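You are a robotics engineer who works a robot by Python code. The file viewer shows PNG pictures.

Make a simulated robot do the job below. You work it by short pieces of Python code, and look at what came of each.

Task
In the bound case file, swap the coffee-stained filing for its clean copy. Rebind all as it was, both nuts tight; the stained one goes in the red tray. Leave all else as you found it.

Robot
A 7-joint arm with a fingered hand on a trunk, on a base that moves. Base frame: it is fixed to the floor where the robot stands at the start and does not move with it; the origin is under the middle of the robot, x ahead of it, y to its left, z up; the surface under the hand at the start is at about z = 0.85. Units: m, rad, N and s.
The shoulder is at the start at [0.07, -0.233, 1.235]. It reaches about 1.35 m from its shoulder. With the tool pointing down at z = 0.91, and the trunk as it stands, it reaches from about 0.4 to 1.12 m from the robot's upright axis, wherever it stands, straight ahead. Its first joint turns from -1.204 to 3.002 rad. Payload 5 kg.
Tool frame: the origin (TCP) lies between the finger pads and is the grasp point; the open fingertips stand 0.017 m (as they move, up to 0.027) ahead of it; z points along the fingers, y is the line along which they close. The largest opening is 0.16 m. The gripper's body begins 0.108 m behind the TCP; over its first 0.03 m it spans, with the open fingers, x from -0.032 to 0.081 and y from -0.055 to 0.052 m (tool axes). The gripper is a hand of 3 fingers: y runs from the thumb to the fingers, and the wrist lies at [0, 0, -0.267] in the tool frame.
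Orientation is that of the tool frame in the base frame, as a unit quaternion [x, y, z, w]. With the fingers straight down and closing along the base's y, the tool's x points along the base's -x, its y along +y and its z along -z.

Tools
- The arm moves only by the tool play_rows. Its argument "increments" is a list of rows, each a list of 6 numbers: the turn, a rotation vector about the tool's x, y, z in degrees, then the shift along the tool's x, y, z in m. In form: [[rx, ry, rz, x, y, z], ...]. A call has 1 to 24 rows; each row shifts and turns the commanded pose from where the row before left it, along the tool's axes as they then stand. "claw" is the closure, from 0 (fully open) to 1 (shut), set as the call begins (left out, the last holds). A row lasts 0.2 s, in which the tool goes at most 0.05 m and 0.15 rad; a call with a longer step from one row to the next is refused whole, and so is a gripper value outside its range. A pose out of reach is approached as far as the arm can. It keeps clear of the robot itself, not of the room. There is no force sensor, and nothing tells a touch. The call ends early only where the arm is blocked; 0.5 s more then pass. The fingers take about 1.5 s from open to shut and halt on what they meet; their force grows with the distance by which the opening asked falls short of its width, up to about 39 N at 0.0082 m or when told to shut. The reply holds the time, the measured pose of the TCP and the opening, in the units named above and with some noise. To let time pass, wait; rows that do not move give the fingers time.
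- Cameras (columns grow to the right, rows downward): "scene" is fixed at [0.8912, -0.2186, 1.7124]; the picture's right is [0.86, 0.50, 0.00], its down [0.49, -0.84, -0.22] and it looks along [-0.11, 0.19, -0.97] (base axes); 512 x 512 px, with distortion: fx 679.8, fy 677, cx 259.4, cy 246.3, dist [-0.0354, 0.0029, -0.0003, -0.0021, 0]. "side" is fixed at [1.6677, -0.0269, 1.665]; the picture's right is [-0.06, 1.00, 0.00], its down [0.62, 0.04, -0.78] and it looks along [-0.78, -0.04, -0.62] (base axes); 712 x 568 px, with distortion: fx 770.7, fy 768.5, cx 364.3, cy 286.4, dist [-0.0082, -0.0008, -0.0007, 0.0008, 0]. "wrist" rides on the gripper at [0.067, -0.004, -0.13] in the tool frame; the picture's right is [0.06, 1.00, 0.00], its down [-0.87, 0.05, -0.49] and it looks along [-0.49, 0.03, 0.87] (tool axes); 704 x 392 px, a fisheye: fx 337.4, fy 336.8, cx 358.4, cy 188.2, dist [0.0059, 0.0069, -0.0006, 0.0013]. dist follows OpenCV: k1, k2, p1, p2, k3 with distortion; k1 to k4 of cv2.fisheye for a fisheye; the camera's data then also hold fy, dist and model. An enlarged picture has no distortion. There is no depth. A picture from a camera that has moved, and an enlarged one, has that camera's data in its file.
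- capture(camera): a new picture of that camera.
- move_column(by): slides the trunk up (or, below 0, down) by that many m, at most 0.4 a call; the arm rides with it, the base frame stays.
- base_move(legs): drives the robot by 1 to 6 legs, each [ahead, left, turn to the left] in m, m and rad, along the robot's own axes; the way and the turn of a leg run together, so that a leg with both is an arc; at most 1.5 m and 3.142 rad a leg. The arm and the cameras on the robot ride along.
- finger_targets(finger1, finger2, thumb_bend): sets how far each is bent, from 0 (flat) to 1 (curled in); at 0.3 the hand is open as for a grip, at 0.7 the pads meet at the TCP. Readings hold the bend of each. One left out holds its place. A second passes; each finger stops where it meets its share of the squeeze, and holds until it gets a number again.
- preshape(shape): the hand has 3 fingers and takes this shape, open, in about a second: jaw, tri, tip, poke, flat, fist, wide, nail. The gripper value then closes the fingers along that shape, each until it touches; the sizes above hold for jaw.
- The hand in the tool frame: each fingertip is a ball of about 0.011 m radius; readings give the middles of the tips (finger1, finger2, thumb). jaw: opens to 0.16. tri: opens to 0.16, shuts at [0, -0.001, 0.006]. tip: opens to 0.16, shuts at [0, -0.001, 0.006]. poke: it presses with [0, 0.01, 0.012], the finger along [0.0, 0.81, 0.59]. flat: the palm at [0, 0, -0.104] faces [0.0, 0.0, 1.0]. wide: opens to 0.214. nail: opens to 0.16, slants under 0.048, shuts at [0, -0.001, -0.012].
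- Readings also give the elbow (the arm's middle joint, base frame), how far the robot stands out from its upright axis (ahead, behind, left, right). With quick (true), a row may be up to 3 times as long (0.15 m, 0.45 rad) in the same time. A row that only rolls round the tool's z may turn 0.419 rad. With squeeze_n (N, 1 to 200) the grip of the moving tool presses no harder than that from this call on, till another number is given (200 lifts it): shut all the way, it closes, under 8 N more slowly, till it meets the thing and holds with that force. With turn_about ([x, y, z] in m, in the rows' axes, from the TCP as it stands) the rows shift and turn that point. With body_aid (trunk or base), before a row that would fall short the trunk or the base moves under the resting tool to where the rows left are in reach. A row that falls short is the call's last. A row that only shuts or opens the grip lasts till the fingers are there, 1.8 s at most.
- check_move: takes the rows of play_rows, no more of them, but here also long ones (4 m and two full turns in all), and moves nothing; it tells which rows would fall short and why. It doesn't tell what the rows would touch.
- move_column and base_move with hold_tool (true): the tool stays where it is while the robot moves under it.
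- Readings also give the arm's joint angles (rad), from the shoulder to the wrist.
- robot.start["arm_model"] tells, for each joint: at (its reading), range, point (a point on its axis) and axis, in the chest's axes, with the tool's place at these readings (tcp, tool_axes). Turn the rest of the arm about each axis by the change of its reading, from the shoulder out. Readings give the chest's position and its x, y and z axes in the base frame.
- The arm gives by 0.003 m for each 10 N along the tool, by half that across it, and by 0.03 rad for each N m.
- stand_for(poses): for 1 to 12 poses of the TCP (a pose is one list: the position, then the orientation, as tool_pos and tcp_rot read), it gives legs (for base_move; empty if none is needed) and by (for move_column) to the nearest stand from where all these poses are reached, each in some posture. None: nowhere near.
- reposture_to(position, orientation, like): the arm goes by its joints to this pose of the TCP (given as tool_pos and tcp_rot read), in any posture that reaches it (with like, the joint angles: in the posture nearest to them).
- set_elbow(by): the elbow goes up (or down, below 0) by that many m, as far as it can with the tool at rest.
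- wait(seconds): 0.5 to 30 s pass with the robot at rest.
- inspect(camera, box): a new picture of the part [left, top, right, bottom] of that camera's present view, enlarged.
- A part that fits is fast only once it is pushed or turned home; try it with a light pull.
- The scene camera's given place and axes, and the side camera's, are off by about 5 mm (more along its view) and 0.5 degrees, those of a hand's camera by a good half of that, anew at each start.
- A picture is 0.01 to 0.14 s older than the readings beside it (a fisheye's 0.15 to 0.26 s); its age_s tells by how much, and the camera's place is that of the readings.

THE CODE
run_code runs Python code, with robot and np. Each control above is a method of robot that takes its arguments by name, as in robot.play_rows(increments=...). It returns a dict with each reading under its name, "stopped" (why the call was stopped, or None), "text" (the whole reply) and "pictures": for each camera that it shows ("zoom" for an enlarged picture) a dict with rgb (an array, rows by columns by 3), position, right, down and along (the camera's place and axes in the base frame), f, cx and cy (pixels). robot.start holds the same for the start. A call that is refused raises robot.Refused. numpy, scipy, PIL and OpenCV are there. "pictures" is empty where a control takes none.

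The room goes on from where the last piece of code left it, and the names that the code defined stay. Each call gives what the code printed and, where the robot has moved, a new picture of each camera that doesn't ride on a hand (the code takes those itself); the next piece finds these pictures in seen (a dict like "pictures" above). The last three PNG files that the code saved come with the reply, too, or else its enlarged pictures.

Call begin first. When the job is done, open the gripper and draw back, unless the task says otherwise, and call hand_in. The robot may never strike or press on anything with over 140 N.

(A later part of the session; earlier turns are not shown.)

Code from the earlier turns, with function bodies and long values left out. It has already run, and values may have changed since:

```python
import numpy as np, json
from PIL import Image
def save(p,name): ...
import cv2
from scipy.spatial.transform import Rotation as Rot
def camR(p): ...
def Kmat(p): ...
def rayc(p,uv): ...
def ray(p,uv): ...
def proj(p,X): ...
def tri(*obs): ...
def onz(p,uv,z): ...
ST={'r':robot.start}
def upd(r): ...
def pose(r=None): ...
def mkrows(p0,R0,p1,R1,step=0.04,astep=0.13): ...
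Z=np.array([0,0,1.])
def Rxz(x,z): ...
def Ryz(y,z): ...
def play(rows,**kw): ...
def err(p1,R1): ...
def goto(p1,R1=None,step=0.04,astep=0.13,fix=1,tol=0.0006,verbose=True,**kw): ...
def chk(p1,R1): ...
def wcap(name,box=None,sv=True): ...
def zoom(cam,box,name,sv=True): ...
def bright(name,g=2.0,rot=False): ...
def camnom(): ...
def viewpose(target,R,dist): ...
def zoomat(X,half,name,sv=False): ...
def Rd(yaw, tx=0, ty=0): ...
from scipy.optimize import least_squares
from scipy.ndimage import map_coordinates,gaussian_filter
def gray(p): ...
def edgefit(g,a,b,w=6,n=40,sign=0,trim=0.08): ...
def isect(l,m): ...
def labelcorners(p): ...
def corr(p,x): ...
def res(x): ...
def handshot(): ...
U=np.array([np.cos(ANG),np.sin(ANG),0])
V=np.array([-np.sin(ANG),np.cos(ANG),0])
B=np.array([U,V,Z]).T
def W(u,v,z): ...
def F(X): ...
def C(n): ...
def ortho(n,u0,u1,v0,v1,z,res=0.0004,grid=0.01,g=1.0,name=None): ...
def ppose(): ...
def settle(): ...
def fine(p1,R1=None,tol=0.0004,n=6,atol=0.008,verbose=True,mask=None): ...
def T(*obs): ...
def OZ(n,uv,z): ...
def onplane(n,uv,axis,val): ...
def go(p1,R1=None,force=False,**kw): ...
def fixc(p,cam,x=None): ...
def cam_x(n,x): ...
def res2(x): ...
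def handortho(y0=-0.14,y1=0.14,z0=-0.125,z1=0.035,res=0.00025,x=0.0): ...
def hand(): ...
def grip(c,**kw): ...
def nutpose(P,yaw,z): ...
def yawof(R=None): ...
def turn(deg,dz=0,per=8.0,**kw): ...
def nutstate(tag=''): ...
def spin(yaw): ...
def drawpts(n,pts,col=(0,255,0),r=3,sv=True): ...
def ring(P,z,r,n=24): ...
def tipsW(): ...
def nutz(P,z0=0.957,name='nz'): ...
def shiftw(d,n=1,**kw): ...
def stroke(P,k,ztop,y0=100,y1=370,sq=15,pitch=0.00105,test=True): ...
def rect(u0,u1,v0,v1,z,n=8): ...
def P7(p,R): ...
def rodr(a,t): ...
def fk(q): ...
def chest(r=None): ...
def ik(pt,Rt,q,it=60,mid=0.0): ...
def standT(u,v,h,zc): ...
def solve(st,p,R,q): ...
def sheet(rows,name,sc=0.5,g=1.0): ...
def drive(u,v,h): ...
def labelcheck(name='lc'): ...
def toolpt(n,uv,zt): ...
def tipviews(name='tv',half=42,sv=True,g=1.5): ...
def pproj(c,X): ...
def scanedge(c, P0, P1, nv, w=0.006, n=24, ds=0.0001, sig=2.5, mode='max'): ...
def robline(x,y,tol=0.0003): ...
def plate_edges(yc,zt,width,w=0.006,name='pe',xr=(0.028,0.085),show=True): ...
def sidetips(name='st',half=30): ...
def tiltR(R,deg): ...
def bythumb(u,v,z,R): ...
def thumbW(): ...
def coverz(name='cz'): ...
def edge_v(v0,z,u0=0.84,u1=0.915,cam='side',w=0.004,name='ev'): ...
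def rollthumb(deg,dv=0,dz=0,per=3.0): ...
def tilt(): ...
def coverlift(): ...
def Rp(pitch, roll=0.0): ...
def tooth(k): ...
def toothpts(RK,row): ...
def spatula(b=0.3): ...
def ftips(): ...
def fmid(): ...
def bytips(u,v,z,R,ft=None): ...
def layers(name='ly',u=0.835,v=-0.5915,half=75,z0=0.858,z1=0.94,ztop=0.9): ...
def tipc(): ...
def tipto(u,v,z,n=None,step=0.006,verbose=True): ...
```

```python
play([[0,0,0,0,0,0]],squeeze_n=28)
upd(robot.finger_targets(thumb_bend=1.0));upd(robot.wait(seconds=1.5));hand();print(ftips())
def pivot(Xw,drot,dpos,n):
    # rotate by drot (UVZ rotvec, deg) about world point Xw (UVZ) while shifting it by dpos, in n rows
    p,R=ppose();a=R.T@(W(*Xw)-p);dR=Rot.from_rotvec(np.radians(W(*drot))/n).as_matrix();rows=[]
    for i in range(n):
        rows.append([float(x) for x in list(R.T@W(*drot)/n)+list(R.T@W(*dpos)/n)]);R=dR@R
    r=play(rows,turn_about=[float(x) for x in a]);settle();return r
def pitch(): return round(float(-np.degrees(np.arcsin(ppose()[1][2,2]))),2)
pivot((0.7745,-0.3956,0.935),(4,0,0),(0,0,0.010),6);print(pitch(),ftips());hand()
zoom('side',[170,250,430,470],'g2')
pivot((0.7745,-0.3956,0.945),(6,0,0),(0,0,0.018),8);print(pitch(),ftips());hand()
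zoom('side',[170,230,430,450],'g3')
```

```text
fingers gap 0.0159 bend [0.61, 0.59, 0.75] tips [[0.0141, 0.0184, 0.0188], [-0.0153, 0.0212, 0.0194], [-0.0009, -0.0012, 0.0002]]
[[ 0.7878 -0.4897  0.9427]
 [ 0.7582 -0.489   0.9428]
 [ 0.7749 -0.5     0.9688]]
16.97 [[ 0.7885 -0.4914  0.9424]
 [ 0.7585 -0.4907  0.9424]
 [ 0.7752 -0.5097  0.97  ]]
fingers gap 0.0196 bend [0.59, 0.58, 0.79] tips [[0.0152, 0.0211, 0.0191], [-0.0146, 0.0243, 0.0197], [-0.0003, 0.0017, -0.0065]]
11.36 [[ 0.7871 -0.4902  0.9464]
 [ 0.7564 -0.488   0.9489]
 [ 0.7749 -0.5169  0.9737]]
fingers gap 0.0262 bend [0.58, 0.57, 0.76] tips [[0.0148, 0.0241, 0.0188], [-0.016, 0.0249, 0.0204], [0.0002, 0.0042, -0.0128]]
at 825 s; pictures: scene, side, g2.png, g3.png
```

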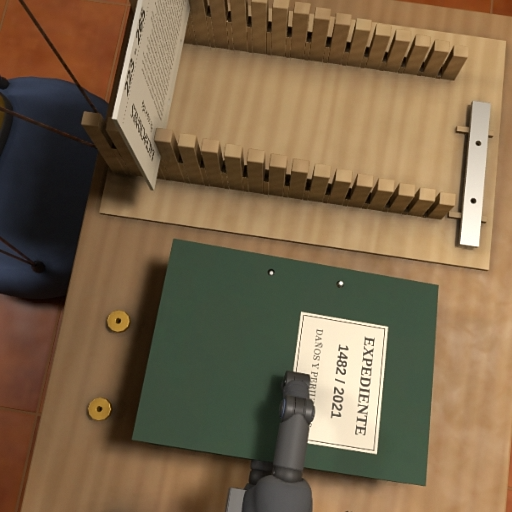

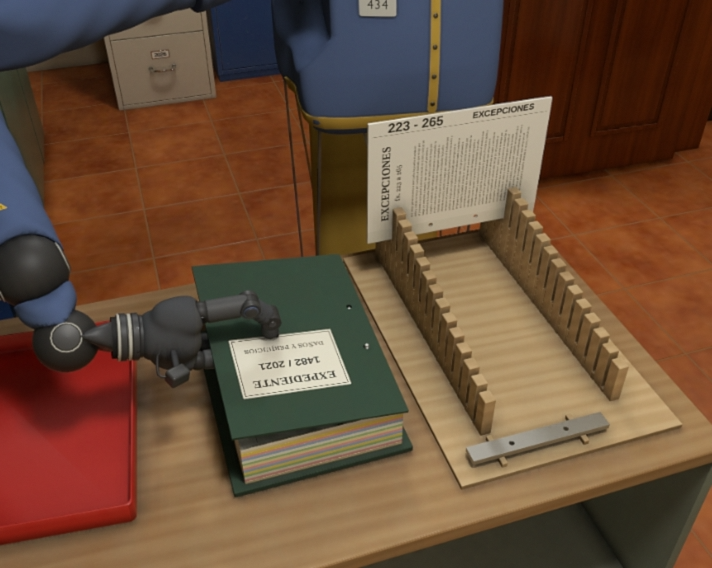

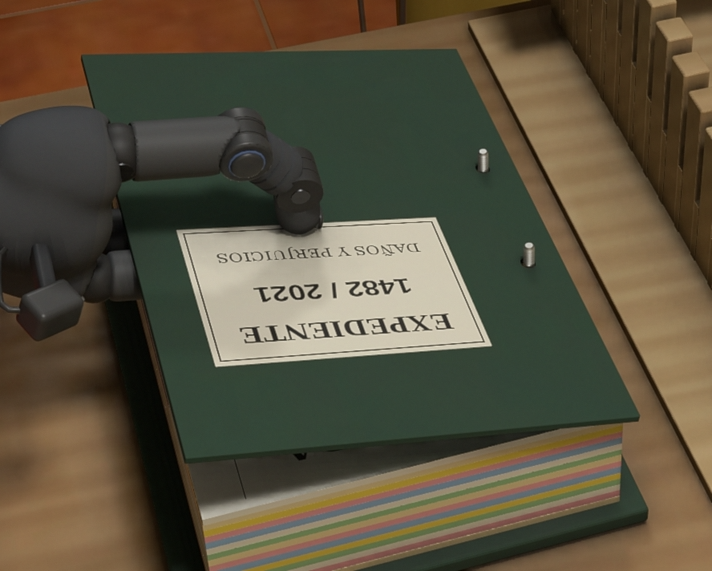

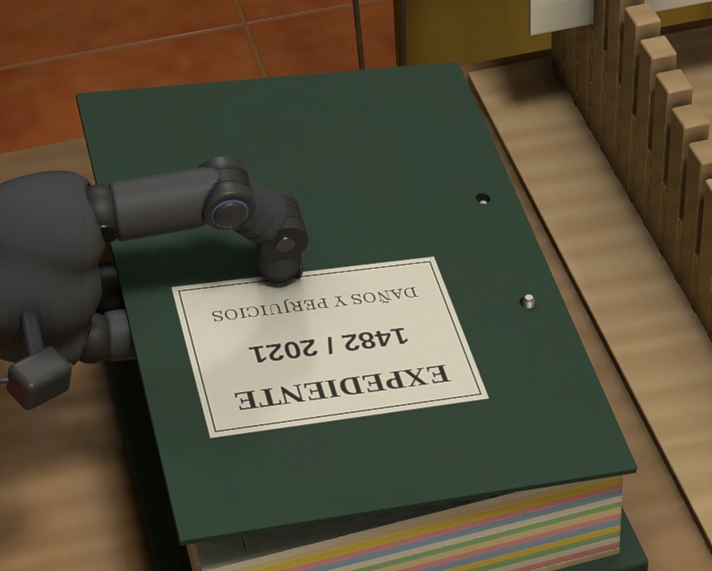

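```python
pivot((0.7745,-0.3956,0.95),(0,-3.5,0),(0,0.0015,0.006),4);print(ftips());hand()
shiftw([0,0,0.02],5);print(ftips());hand()
upd(robot.wait(seconds=1));hand()
zoom('side',[170,220,430,450],'g3');zoom('scene',[110,210,460,500],'g2');wcap('w2')
```

```text
[[ 0.7876 -0.4887  0.9536]
 [ 0.7564 -0.4878  0.9544]
 [ 0.7733 -0.517   0.98  ]]
fingers gap 0.0262 bend [0.58, 0.57, 0.75] tips [[0.0152, 0.0241, 0.0201], [-0.016, 0.0249, 0.0204], [0.0002, 0.0042, -0.0128]]
[[ 0.7874 -0.4903  0.9731]
 [ 0.756  -0.4882  0.9736]
 [ 0.7724 -0.5175  0.9992]]
fingers gap 0.027 bend [0.58, 0.58, 0.76] tips [[0.0155, 0.024, 0.0188], [-0.016, 0.0249, 0.0204], [-0.0003, 0.0043, -0.0129]]
fingers gap 0.0267 bend [0.58, 0.58, 0.74] tips [[0.0155, 0.024, 0.0188], [-0.016, 0.0249, 0.0204], [0.0002, 0.0039, -0.0138]]
at 829 s; pictures: scene, side, g3.png, g2.png, w2.png
```

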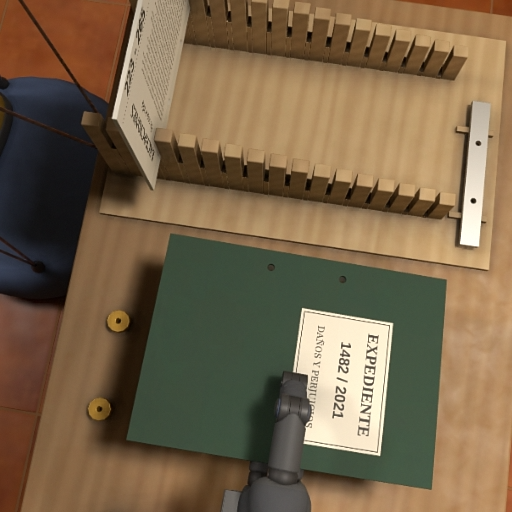

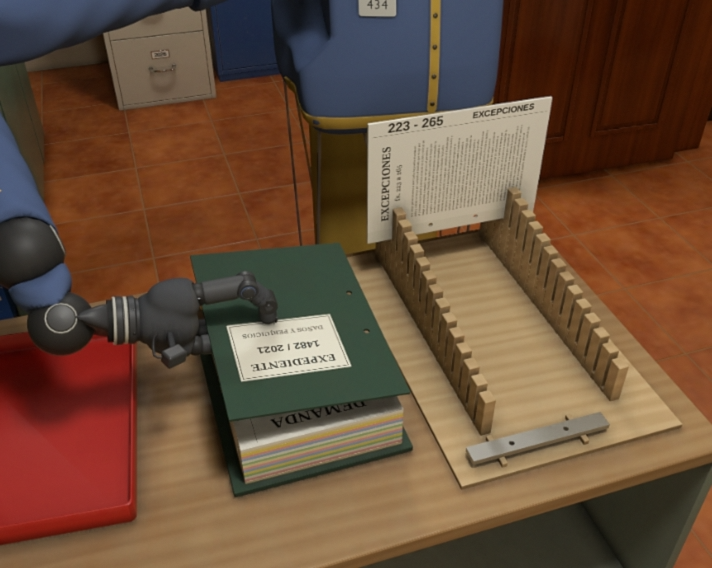

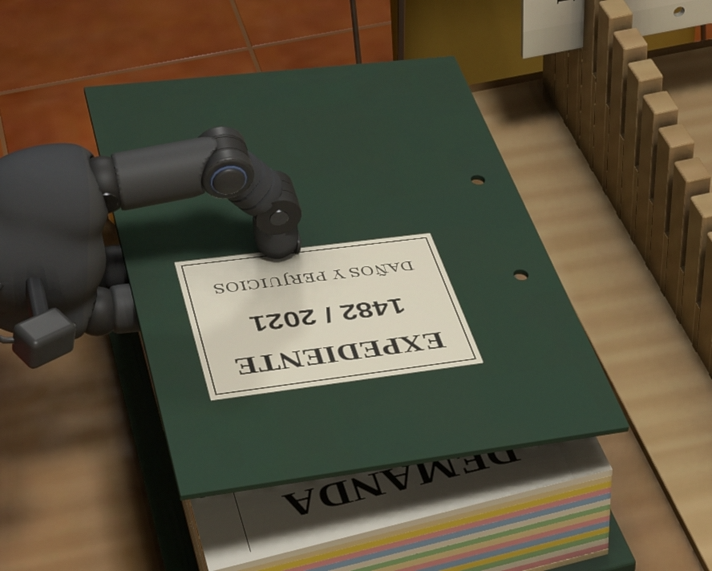

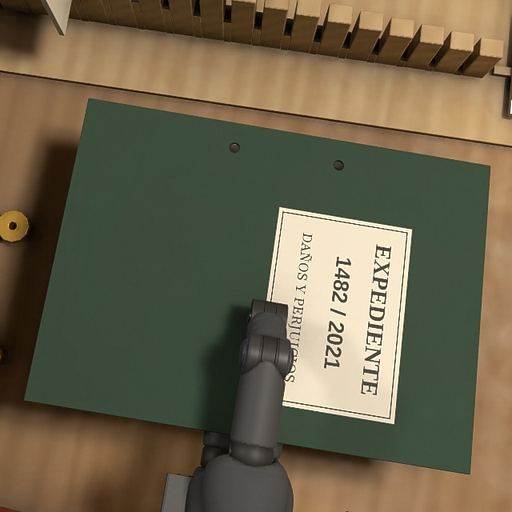

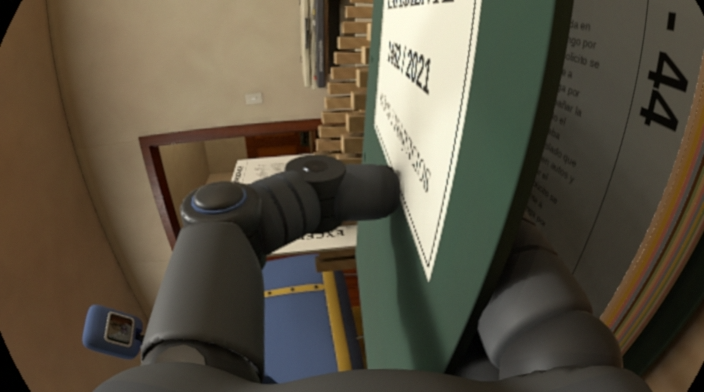

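```python
COV=dict(L=0.310,Wd=0.225,t=0.003,hb=0.0925);FIL=dict(L=0.297,Wd=0.210,t=0.0044,hb=0.091)
def pcorners(m,T_,dz=0):
    R,t=T_;return np.array([t+R@[a*m['L']/2,b*m['Wd']/2,dz] for a,b in[(-1,1),(1,1),(1,-1),(-1,-1)]])
def pedges(m,T_,cam,n=26):
    R,t=T_;top=pcorners(m,T_);bot=pcorners(m,T_,-m['t']);nn=[R[:,1],R[:,0],-R[:,1],-R[:,0]];out=[]
    fv=(cam-t)@R[:,2]>0
    for i in range(4):
        j=(i+1)%4;sv=(cam-(top[i]+top[j])/2)@nn[i]>0
        for E,dz,vis in((top,0,fv or sv),(bot,-m['t'],(not fv) or sv)):
            if not vis:continue
            for s in np.linspace(0.04,0.96,n):
                X=E[i]+s*(E[j]-E[i]);out.append((R.T@(X-t),R.T@(E[j]-E[i])/np.linalg.norm(E[j]-E[i])))
    return np.array([o[0] for o in out]),np.array([o[1] for o in out])
def grabfor(m,T_,cams=('side','scene'),pad=14):
    ns=[]
    for cam in cams:
        base=C('D0' if cam=='side' else 'S0');uv=proj(base,pcorners(m,T_));H,Wd=base['rgb'].shape[:2]
        lo=np.clip(uv.min(0)-pad,0,[Wd-40,H-40]);hi=np.clip(uv.max(0)+pad,lo+40,[Wd,H])
        zoom(cam,[lo[0],lo[1],hi[0],hi[1]],'pf_'+cam,False);ns.append('pf_'+cam)
    return ns
def fitplate(m,T0,ns,wins=(14,9,5,3,2.5),prior=(0.03,0.01),show='pf',mask=None):
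    R0,t0=T0;x=np.zeros(6);cams=[C(n) for n in ns]
    ims=[np.stack([gaussian_filter(255*(np.asarray(c['rgb'])[...,k]/255.)**0.6,0.8) for k in range(3)],-1) for c in cams]
    def mk(x): return Rot.from_rotvec(x[:3]).as_matrix()@R0,t0+x[3:]
    for w in wins:
        T_=mk(x);D=[]
        for c,im in zip(cams,ims):
            P,E=pedges(m,T_,c['position']);X=P@T_[0].T+T_[1];q=pproj(c,X);d=pproj(c,X+E@T_[0].T*0.002)-q;d/=np.linalg.norm(d,axis=1)[:,None];nv=np.c_[-d[:,1],d[:,0]]
            ok=(q>w+3).all(1)&(q[:,0]<im.shape[1]-w-3)&(q[:,1]<im.shape[0]-w-3)&((X-c['position'])@c['along']>0.02)
            if mask is not None:ok&=mask(P)
            s=np.arange(-w-1,w+1.01,0.25);pts=q[:,None]+s[None,:,None]*nv[:,None]
            v=np.stack([map_coordinates(im[...,k],[pts[...,1],pts[...,0]],order=1) for k in range(3)],-1);g=np.linalg.norm(np.gradient(v,axis=1),axis=2)
            pk=(g[:,1:-1]>=g[:,:-2])&(g[:,1:-1]>g[:,2:])&(g[:,1:-1]>0.9);sc=np.where(pk,np.sqrt(g[:,1:-1])*np.exp(-0.5*(s[1:-1]/(0.7*w))**2),0);i=sc.argmax(1);ok&=sc.max(1)>0
            D.append((c,P[ok],(q+s[1:-1][i][:,None]*nv)[ok],nv[ok]))
        def rs(x):
            R,t=mk(x);return np.r_[np.concatenate([((pproj(c,P@R.T+t)-Q)*N).sum(1) for c,P,Q,N in D]),x[:3]/prior[0],x[3:]/prior[1]]
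        sol=least_squares(rs,x,loss='cauchy',f_scale=max(0.6,w/4),x_scale=[0.01]*3+[0.001]*3);x=sol.x
    T_=mk(x);r=sol.fun[:-6];info='inl %d/%d rms %.2f'%((abs(r)<1).sum(),len(r),np.sqrt(np.mean(r[abs(r)<1]**2)))
    if show:
        o=[]
        for n,c in zip(ns,cams):
            P,E=pedges(m,T_,c['position'],n=12);a=drawpts(n,P@T_[0].T+T_[1],r=1,sv=False);o.append(cv2.resize(a,(int(a.shape[1]*571/a.shape[0]),571)))
        Image.fromarray(np.hstack(o)).save(show+'.png')
    return T_,info
def pdesc(m,T_,Rref=None):
    R,t=T_;Rref=B if Rref is None else Rref;a=np.degrees(F(Rot.from_matrix(R@Rref.T).as_rotvec()))
    return 'ctr %s rot(u,v,z) %s holes %s'%(F(t),np.round(a,2),F(t+R@[0,m['hb'],0]))
def intool(T_): p,R=ppose();return R.T@T_[0],R.T@(T_[1]-p)
def inworld(G): p,R=ppose();return R@G[0],p+R@G[1]
cs=np.array([tri((C('g3'),a),(C('g2'),b))[0] for a,b in[((454,57),(89,98)),((627,427),(490,166)),((181,496),(470,474)),((84,87),(24,401))]]);print(F(cs))
T0=(Rxz(cs[1]+cs[2]-cs[0]-cs[3],np.cross(cs[1]-cs[0],cs[0]-cs[3])),cs.mean(0))
T_,info=fitplate(COV,T0,grabfor(COV,T0));print(info,pdesc(COV,T_));G=intool(T_);print(G)
for a,b in[((477.5,180),(234.5,147.5)),((520.5,275),(338,165))]:
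    X=tri((C('g3'),a),(C('g2'),b))[0];print('hole in plate',T_[0].T@(X-T_[1]))
```

```text
[[ 0.6181 -0.3738  0.9799]
 [ 0.9283 -0.3778  0.9648]
 [ 0.9277 -0.5997  0.9917]
 [ 0.6168 -0.5968  1.0076]]
inl 226/274 rms 0.48 ctr [ 0.7731 -0.4867  0.9864] rot(u,v,z) [-7.06  3.15 -0.35] holes [ 0.7733 -0.3949  0.975 ]
(array([[ 0.9999, -0.0137, -0.0002],
       [-0.0011, -0.0636, -0.998 ],
       [ 0.0137,  0.9979, -0.0637]]), array([0.0005, 0.0111, 0.0196]))
hole in plate [-0.04    0.0923 -0.0002]
hole in plate [ 0.0395  0.0923 -0.0002]
at 829 s; pictures: pf.png
```

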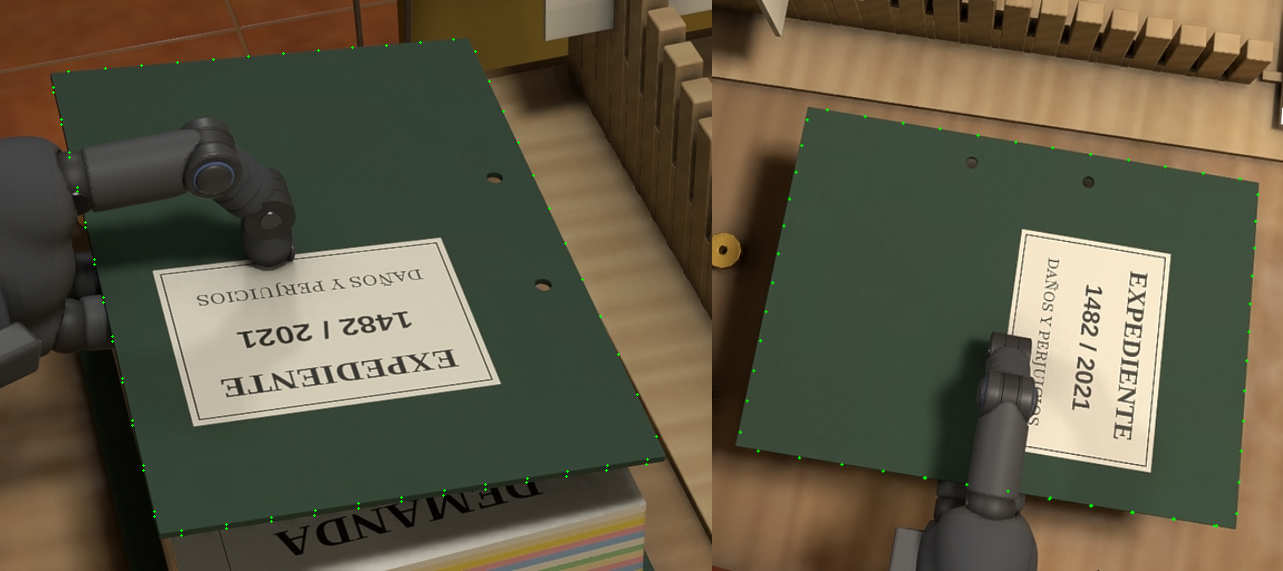

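```python
RR=np.array([-V,-Z,U]).T
def slot(k):
    zk=1.004-0.00615*(k-1);return dict(u=0.5963+0.02572*(k-1)-0.01286,zfar=zk,znear=zk+0.00615,zb=zk-0.0624)
def goplate(G,Rw,ctr,**kw):
    R=Rw@G[0].T;return go(W(*ctr)-R@G[1],R,**kw)
def RotW(u=0,v=0,z=0): return Rot.from_rotvec(np.radians(W(u,v,z))).as_matrix()
def refit(m,cams=('side','scene'),Rref=None,show='pf',**kw):
    global G
    T0=inworld(G);T_,info=fitplate(m,T0,grabfor(m,T0,cams),show=show,**kw);G=intool(T_);print(info,pdesc(m,T_,Rref));return T_
def to_upright(m,k):
    goplate(G,RotW(u=-7)@B,(0.7745,-0.50,1.06),step=0.02,verbose=False)
    goplate(G,RotW(u=-50)@B,(0.7745,-0.50,1.12),step=0.02,astep=0.09,verbose=False)
    goplate(G,RotW(u=-90)@B,(0.7745,-0.47,1.135),step=0.02,astep=0.09,verbose=False)
    goplate(G,RR,(0.7745,-0.42,1.135),step=0.02,astep=0.1,verbose=False);hand()
    s=slot(k);goplate(G,RR,(max(0.72,s['u']),-0.169,1.135),step=0.025,verbose=False)
    goplate(G,RR,(s['u']+0.004,-0.169,s['znear']+0.014+m['Wd']/2),step=0.02);hand()
to_upright(COV,4)
T_=refit(COV,Rref=RR);print(G);wcap('w2')
```

```text
fingers gap 0.0267 bend [0.58, 0.58, 0.75] tips [[0.015, 0.0241, 0.0187], [-0.0145, 0.0245, 0.0197], [-0.0004, 0.0043, -0.013]]
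t 845.1 at [ 0.6775 -0.1706  1.1361] err [-0.6  2.3  1. ] deg [ 0.13 -0.16  0.05] q [2.258, 0.302, -1.909, 2.075, -1.162, 0.576, 0.021] gap 0.0266
fingers gap 0.0266 bend [0.58, 0.58, 0.75] tips [[0.015, 0.0241, 0.0187], [-0.0145, 0.0245, 0.0197], [-0.0007, 0.0029, -0.0133]]
inl 198/230 rms 0.48 ctr [ 0.6637 -0.1723  1.1162] rot(u,v,z) [-0.31 -0.31  0.02] holes [ 0.6642 -0.1728  1.0237]
(array([[ 0.9999, -0.0103,  0.0008],
       [ 0.0001, -0.072 , -0.9974],
       [ 0.0103,  0.9974, -0.072 ]]), array([0.0014, 0.0125, 0.0208]))
at 845 s; pictures: scene, side, pf.png, w2.png
```

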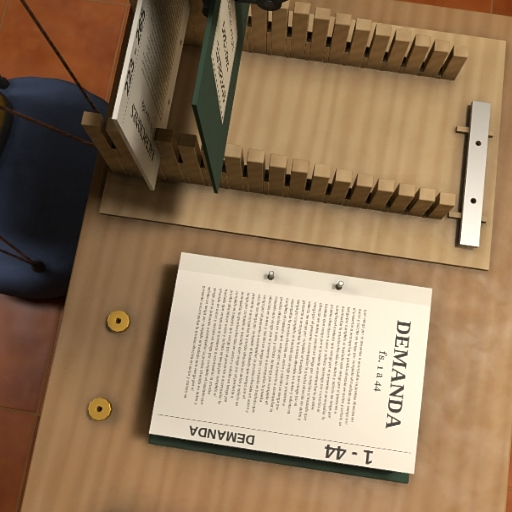

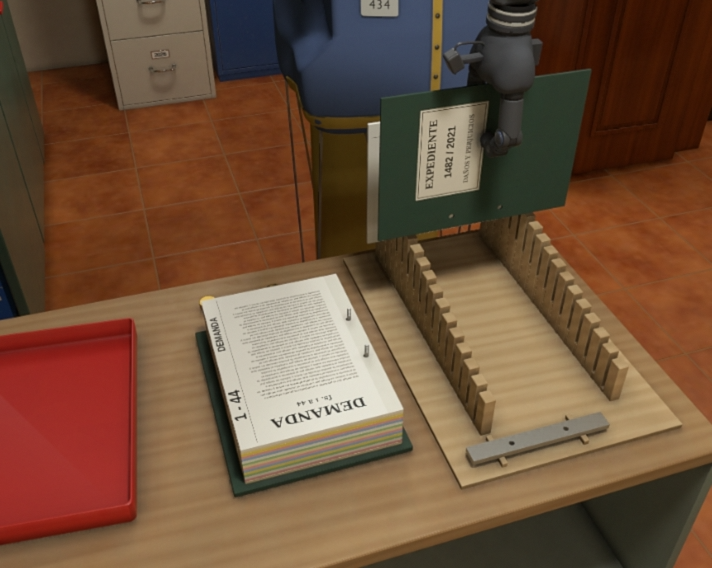

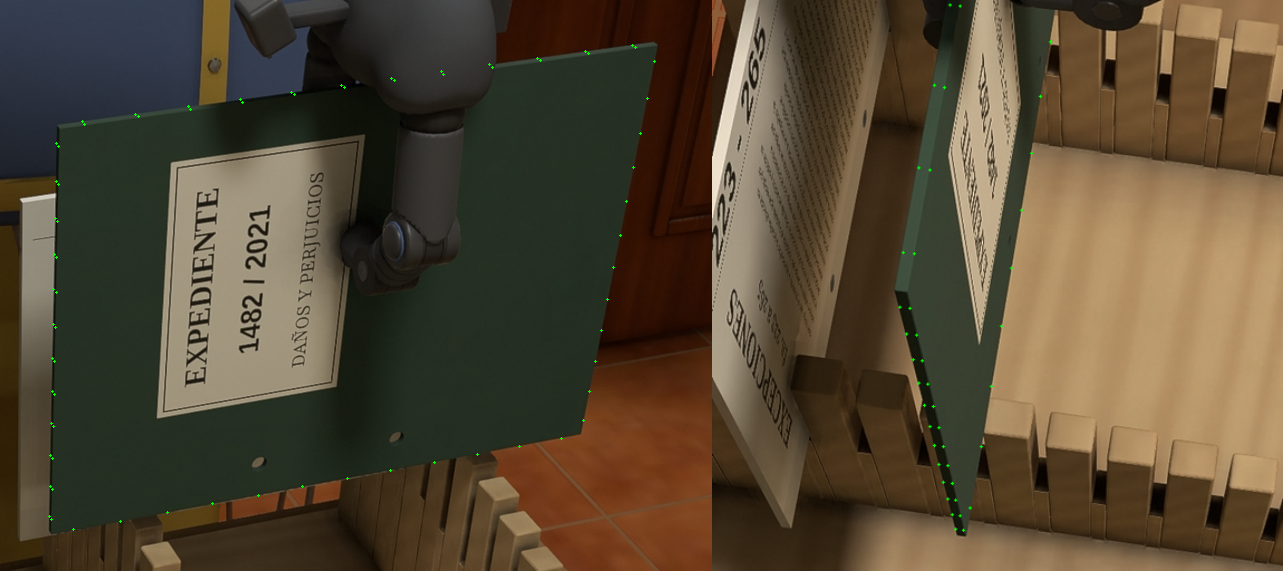

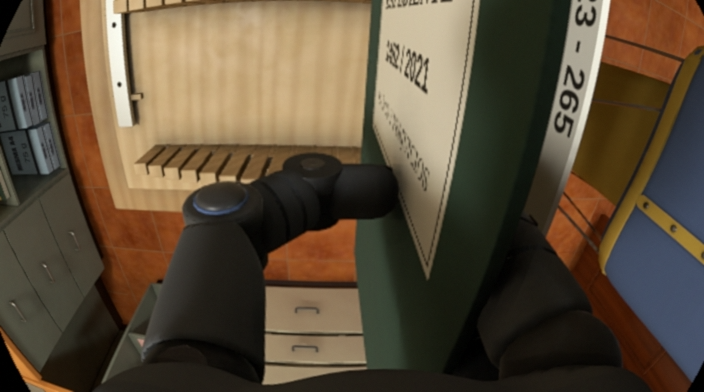

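```python
zoom('scene',[225,135,465,225],'ks0',False);zoom('scene',[290,0,475,85],'ks1',False);zoom('side',[410,250,510,440],'kd0',False);zoom('side',[535,225,635,405],'kd1',False)
def tooth_edges(x,row,ks):
    u1,pt,z1,stp,tw,v0,v1,tv,du=x;P=[];E=[]
    for k in ks:
        u=u1+pt*(k-1)+(du if row else 0);z=z1-stp*(k-1);v=(v0,v1)[row]
        for s in(-0.25,0,0.25):
            for sg in(-1,1):
                P.append([u+sg*tw/2,v+s*tv,z]);E.append([0,1,0]);P.append([u+s*tw,v+sg*tv/2,z]);E.append([1,0,0])
    return np.array(P)@B.T,np.array(E,float)@B.T
xr=np.array([0.5963,0.02572,1.004,0.00615,0.0195,-0.269,-0.071,0.016,0.0])
sets=[('ks0',0,range(5,15)),('ks1',1,range(8,15)),('kd0',0,range(6,15)),('kd1',1,range(6,15))]
for w in(6,4,3,2):
    D=[]
    for n,row,ks in sets:
        c=C(n);g0=gaussian_filter(255*(gray(c)/255)**0.6,0.8);X,E=tooth_edges(xr,row,ks);q=pproj(c,X);d=pproj(c,X+E*0.002)-q;d/=np.linalg.norm(d,axis=1)[:,None];nv=np.c_[-d[:,1],d[:,0]]
        s=np.arange(-w,w+.01,0.25);pts=q[:,None]+s[None,:,None]*nv[:,None];g=np.abs(np.gradient(map_coordinates(g0,[pts[...,1],pts[...,0]],order=1),axis=1));i=g.argmax(1)
        D.append((c,row,ks,q+s[i][:,None]*nv,nv,(g.max(1)>0.7)&(i>0)&(i<len(s)-1)))
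    f=lambda x:np.concatenate([((pproj(c,tooth_edges(x,row,ks)[0])-Q)*N).sum(1)[ok] for c,row,ks,Q,N,ok in D])
    sol=least_squares(f,xr,loss='cauchy',f_scale=1.0,x_scale=0.001);xr=sol.x
print(np.round(xr,5),len(sol.fun),np.median(abs(sol.fun)))
Image.fromarray(np.hstack([cv2.resize(drawpts(n,tooth_edges(xr,row,ks)[0],r=1,sv=False),None,fx=f_,fy=f_) for (n,row,ks),f_ in zip([sets[0],sets[2]],(571/512,1))])).save('kk.png')
```

```text
[ 0.5934  0.0259  1.0011  0.0061  0.02   -0.2688 -0.0697  0.0157  0.0008] 380 0.28273779386285985
at 845 s; pictures: kk.png
```

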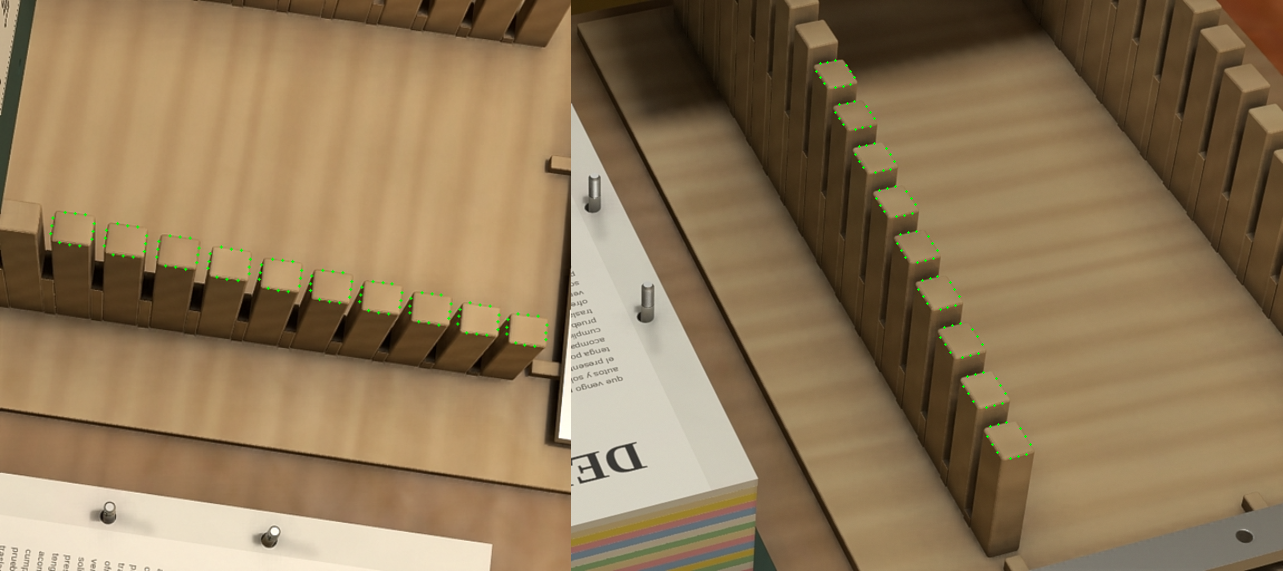

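```python
RKX=xr.copy()
def slot(k):
    zk=RKX[2]-RKX[3]*(k-1);return dict(u=RKX[0]+RKX[1]*(k-1.5)+RKX[8]/2,zfar=zk,znear=zk+RKX[3],zb=0.9416-RKX[3]*(k-1))
RR=RotW(z=-0.2)@np.array([-V,-Z,U]).T
def servo(m,Rw,pp,tgt,tol=(0.0005,0.003,0.001),atol=0.35,n=6,cams=('side','scene'),quiet=True,step=0.004,**kw):
    global G
    tgt=np.array(tgt,float);tol=np.array(tol)
    for i in range(n+1):
        T0=inworld(G);T_,info=fitplate(m,T0,grabfor(m,T0,cams),show='pf',wins=(8,5,3,2.5),**kw);G=intool(T_)
        X=F(T_[1]+T_[0]@np.array(pp));e=tgt-X;a=np.degrees(F(Rot.from_matrix(Rw@T_[0].T).as_rotvec()))
        ok=(abs(e)<tol).all() and (abs(a)<atol).all()
        if not quiet or ok or i==n:print(' servo',i,info,'at',X,'err',np.round(e*1e3,1),'rot',np.round(a,2))
        if ok or i==n:break
        a=np.where(abs(a)>atol*0.7,a*0.8,0);d=np.where(abs(e)>0.002,e,np.where(abs(e)>tol*0.5,0.7*e,0))
        pivot(X,a,d,int(max(1,np.ceil(np.linalg.norm(d)/step),np.ceil(np.linalg.norm(a)/2))))
    return T_,ok
def into_slot_a(m,k):
    s=slot(k);pp=[0,m['Wd']/2,-m['t']/2]
    servo(m,RR,pp,(s['u']+0.004,-0.169,s['zfar']+0.003),tol=(0.0015,0.003,0.0012))
    return servo(m,RR,pp,(s['u']-0.0003,-0.169,s['zfar']+0.003),tol=(0.0006,0.004,0.0018),atol=0.6,n=4)
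def into_slot_b(m,k,depth):
    s=slot(k);T0=inworld(G);z=F(T0[1]+T0[0]@[0,m['Wd']/2,0])[2];d=s['zfar']-depth-z
    p0=F(pose()[0]);shiftw([0,0,d],int(np.ceil(abs(d)/0.004)));G0=G
    T_=refit(m,Rref=RR,wins=(8,5,3,2.5));print('  bottom z',F(T_[1]+T_[0]@[0,m['Wd']/2,0]),'slot',np.round([s['u'],s['zfar'],s['zb']],4),'tool moved',F(pose()[0])-p0,'slip',np.round((G[1]-G0[1])*1e3,1));return T_
T_,ok=into_slot_a(COV,4);into_slot_b(COV,4,0.006);hand()
zoom('side',[370,220,450,300],'g2');zoom('side',[490,200,570,280],'g3');sheet([['g2','g3']],'gg',sc=1)
```

```text
servo 1 inl 208/232 rms 0.47 at [ 0.6623 -0.1679  0.987 ] err [ 0.2 -1.1 -1.1] rot [-0.2   0.22 -0.23]
 servo 1 inl 201/232 rms 0.43 at [ 0.6586 -0.1677  0.9863] err [-0.4 -1.3 -0.4] rot [-0.2   0.25 -0.22]
inl 127/212 rms 0.50 ctr [ 0.6579 -0.1678  1.0891] rot(u,v,z) [-0.02 -1.12  0.01] holes [ 0.6597 -0.1678  0.9966]
  bottom z [ 0.6601 -0.1678  0.9766] slot [0.6585 0.9829 0.9234] tool moved [-0.002  -0.0016 -0.0093] slip [-1.9 -0.3  0.4]
fingers gap 0.0267 bend [0.58, 0.58, 0.75] tips [[0.015, 0.0241, 0.0187], [-0.0145, 0.0245, 0.0197], [0.0001, 0.0032, -0.0121]]
at 850 s; pictures: scene, side, g2.png, g3.png, gg.png
```

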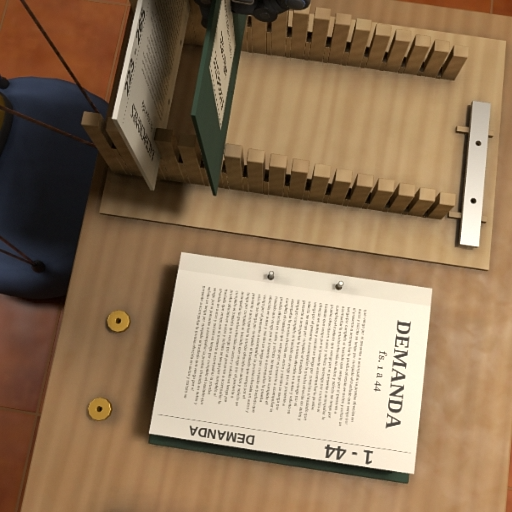

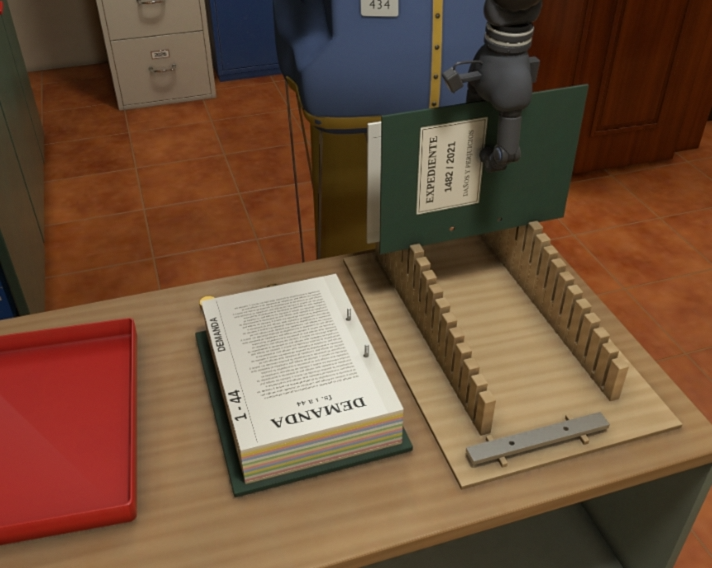

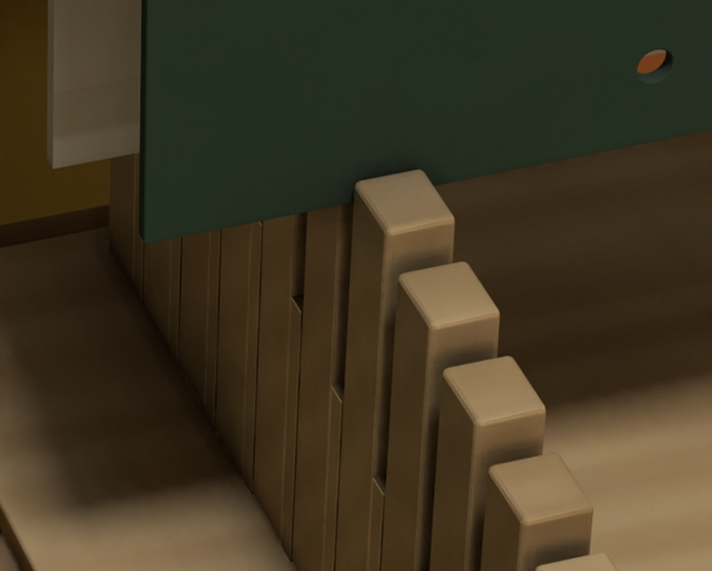

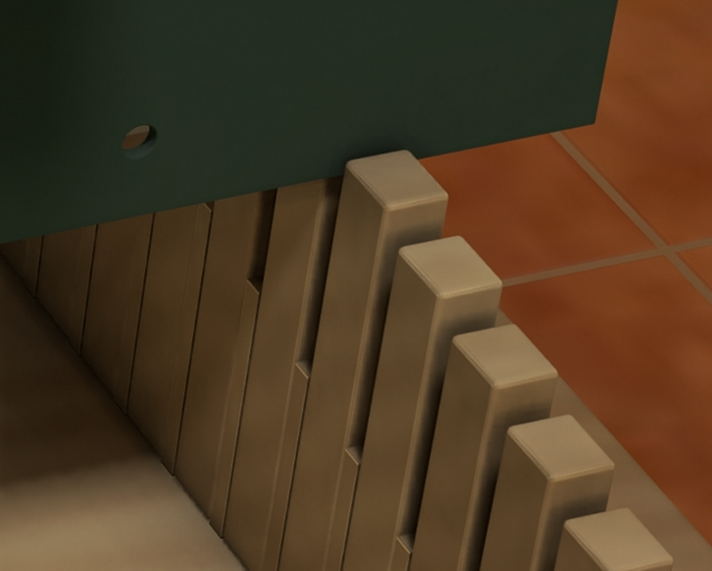

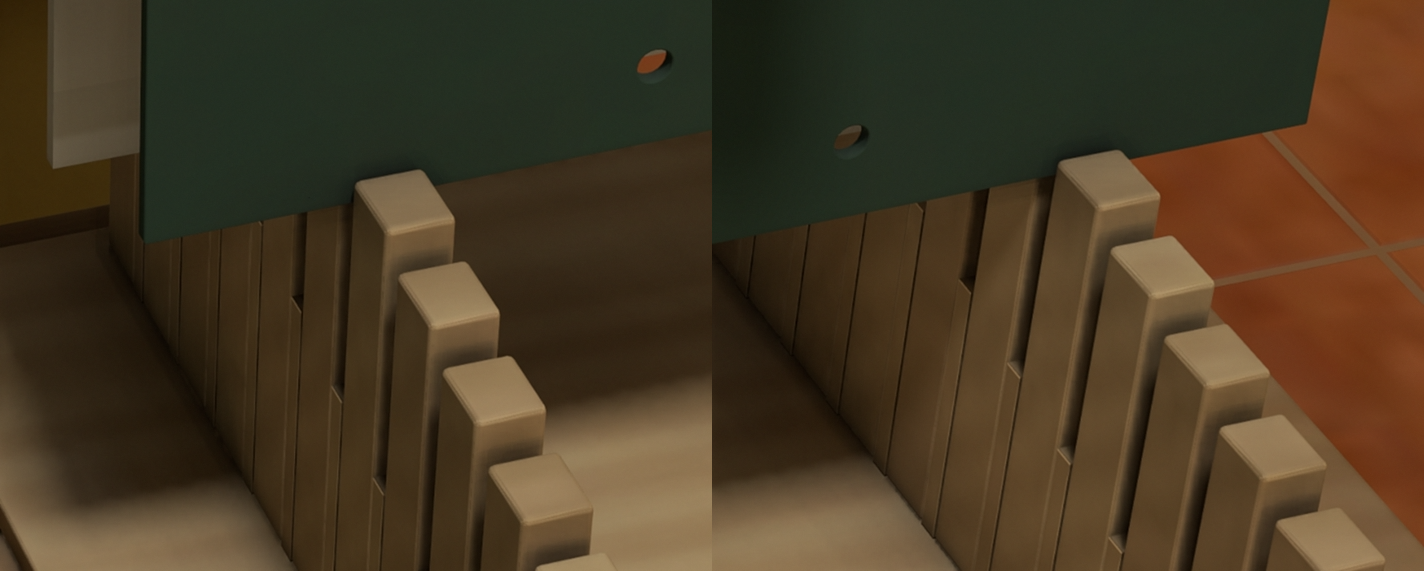

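```python
shiftw([0.001,0,0]);into_slot_b(COV,4,0.035);into_slot_b(COV,4,0.059);hand()
def let_go_rack():
    upd(robot.finger_targets(thumb_bend=0.45));upd(robot.wait(seconds=1.0));hand()
    shiftw([-0.012,0,0],3);hand()
    shiftw([0,0,0.135],8)
```

```text
inl 202/230 rms 0.44 ctr [ 0.6615 -0.1683  1.0612] rot(u,v,z) [0.2  0.26 0.15] holes [ 0.6611 -0.168   0.9687]
  bottom z [ 0.661  -0.1679  0.9487] slot [0.6585 0.9829 0.9234] tool moved [ 0.0001 -0.0013 -0.0272] slip [ 0.5 -0.8  0.4]
inl 193/233 rms 0.42 ctr [ 0.662  -0.1685  1.0366] rot(u,v,z) [ 0.12  0.48 -0.07] holes [ 0.6612 -0.1683  0.9441]
  bottom z [ 0.661  -0.1682  0.9241] slot [0.6585 0.9829 0.9234] tool moved [ 0.0011  0.0009 -0.025 ] slip [ 1.1  0.7 -0.4]
fingers gap 0.0269 bend [0.58, 0.58, 0.74] tips [[0.015, 0.0241, 0.0187], [-0.0145, 0.0245, 0.0197], [0.0004, 0.004, -0.0141]]
at 855 s; pictures: scene, side, pf.png
```

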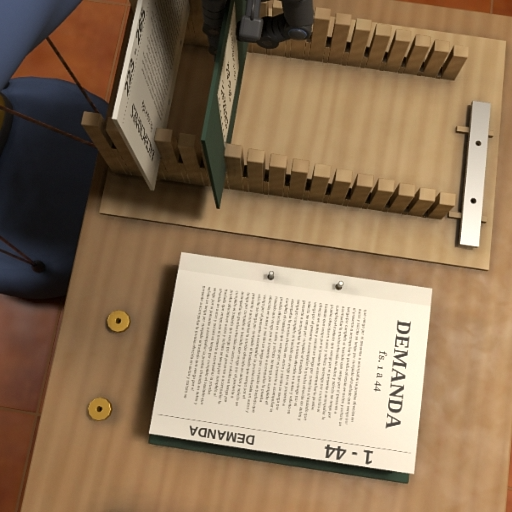

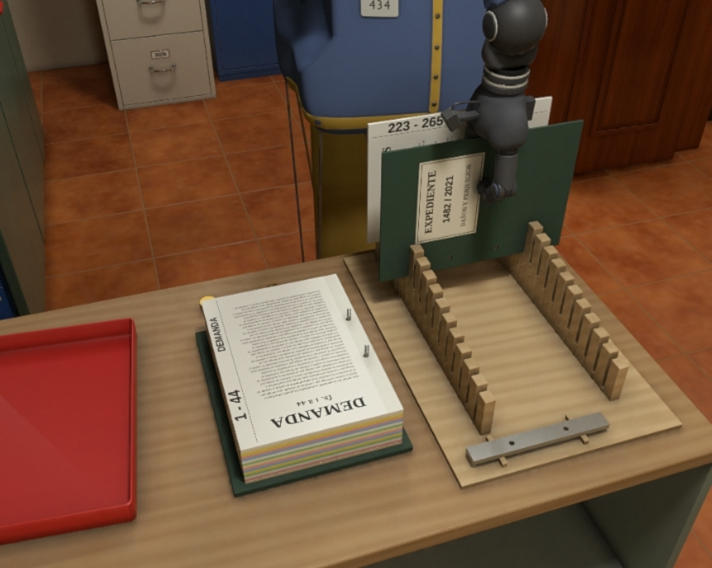

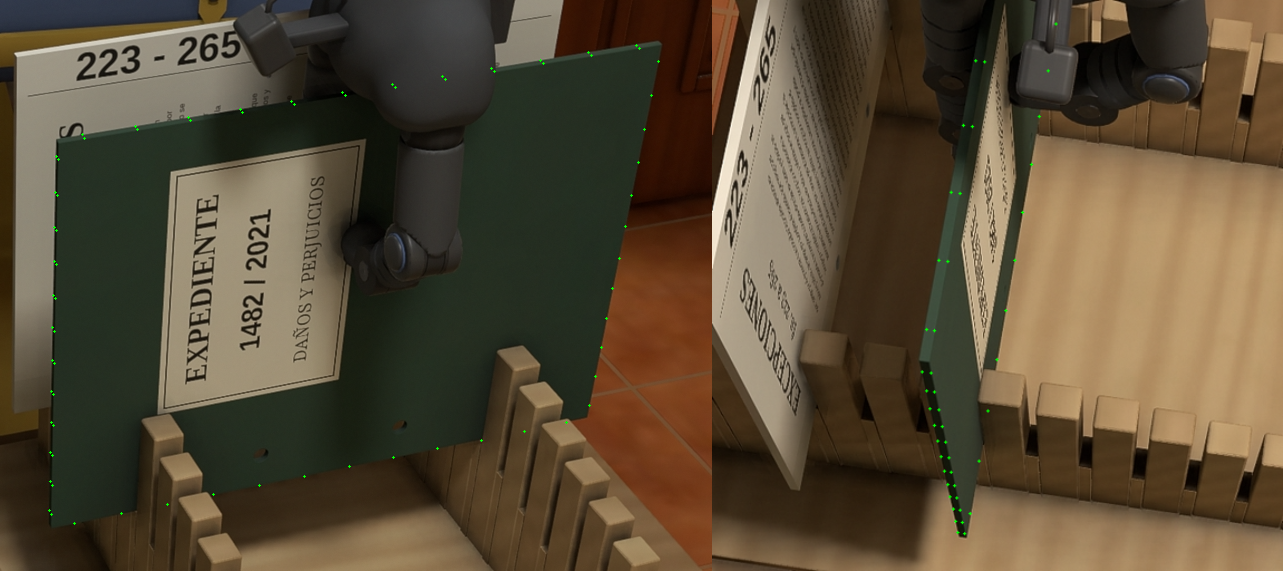

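```python
print(ftips())
upd(robot.finger_targets(thumb_bend=0.62));hand()
shiftw([-0.006,0,0],2);hand()
upd(robot.finger_targets(thumb_bend=0.45));upd(robot.wait(seconds=1.0));hand();print(ftips())
wcap('w2')
```

```text
[[ 0.6512 -0.1816  1.0402]
 [ 0.6507 -0.1521  1.0391]
 [ 0.6738 -0.1668  1.0713]]
fingers gap 0.0365 bend [0.58, 0.57, 0.62] tips [[0.0156, 0.0237, 0.0194], [-0.0145, 0.0245, 0.0197], [0.0002, -0.0207, -0.0003]]
fingers gap 0.0361 bend [0.58, 0.57, 0.63] tips [[0.0156, 0.0237, 0.0194], [-0.0145, 0.0245, 0.0197], [0.0004, -0.0211, -0.001]]
fingers gap 0.0736 bend [0.58, 0.57, 0.46] tips [[0.0156, 0.0237, 0.0194], [-0.0145, 0.0245, 0.0197], [-0.0005, -0.0618, 0.0045]]
[[ 0.6446 -0.182   1.0378]
 [ 0.6438 -0.1519  1.0374]
 [ 0.731  -0.1659  1.0459]]
at 860 s; pictures: scene, side, w2.png
```

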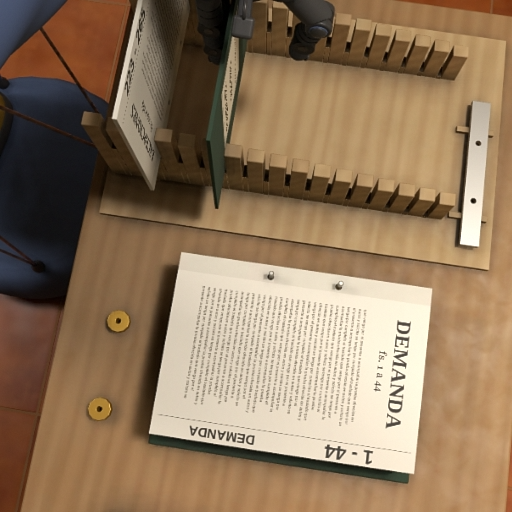

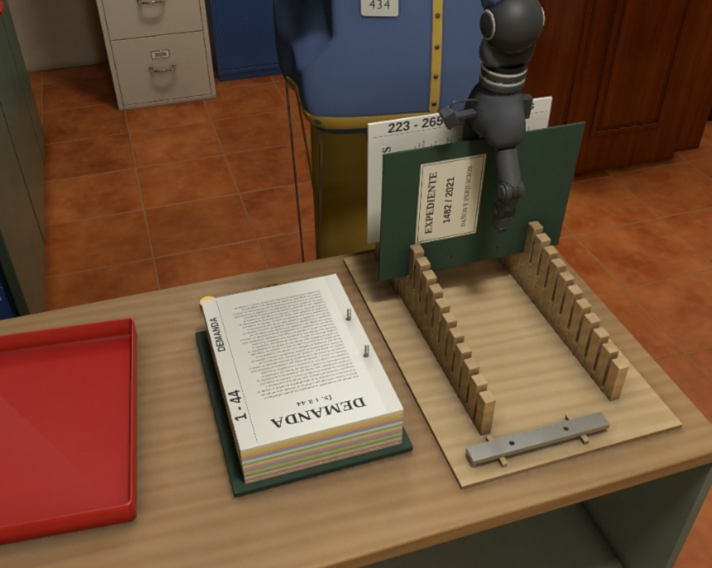

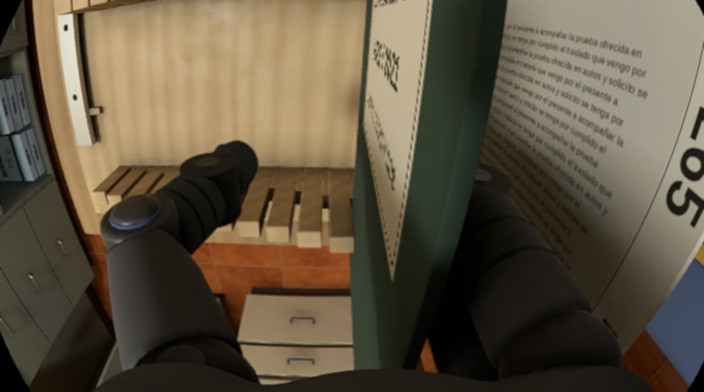

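```python
shiftw([-0.004,0,0.005],2);shiftw([0,0,0.13],8)
def to_file_side():
    p=F(pose()[0]);go(W(max(p[0],0.72),-0.30,max(p[2],1.17)),Rd(270),verbose=False);go(W(0.78,-0.50,1.15),Rd(315),verbose=False);go(W(0.7745,-0.58,1.06),Rp(70),verbose=False)
to_file_side()
def levelroll():
    t=np.array(ST['r']['fingertips']);return float(-np.degrees(np.arctan2(t[0,1]-t[1,1],0.03)))
hand();ROLL=levelroll();print(ROLL)
go(W(0.7745,-0.66,1.0),Rp(70))
def fitstack(ztop,m=FIL,vc=-0.4865):
    T0=(B.copy(),W(0.7745,vc,ztop));T_,info=fitplate(m,T0,grabfor(m,T0),wins=(5,3,2,2),prior=(0.004,0.004));print(info,pdesc(m,T_),'fore-edge',F(T_[1]+T_[0]@[0,-m['Wd']/2,0]));return T_
TS=fitstack(0.929)
```

```text
fingers gap 0.0736 bend [0.58, 0.59, 0.46] tips [[0.0156, 0.0237, 0.0194], [-0.0151, 0.0189, 0.019], [-0.0005, -0.0618, 0.0045]]
-9.090276920822319
t 872.0 at [ 0.7756 -0.6592  1.0006] err [-1.1 -0.8 -0.6] deg [ 0.09  0.19 -0.05] q [2.098, 0.998, -2.224, 1.667, -1.175, 0.564, -2.644] gap 0.0743
inl 251/251 rms 0.28 ctr [ 0.7735 -0.4875  0.9282] rot(u,v,z) [-0.01 -0.06  0.13] holes [ 0.7733 -0.3965  0.9282] fore-edge [ 0.7737 -0.5925  0.9282]
at 872 s; pictures: scene, side, pf.png
```

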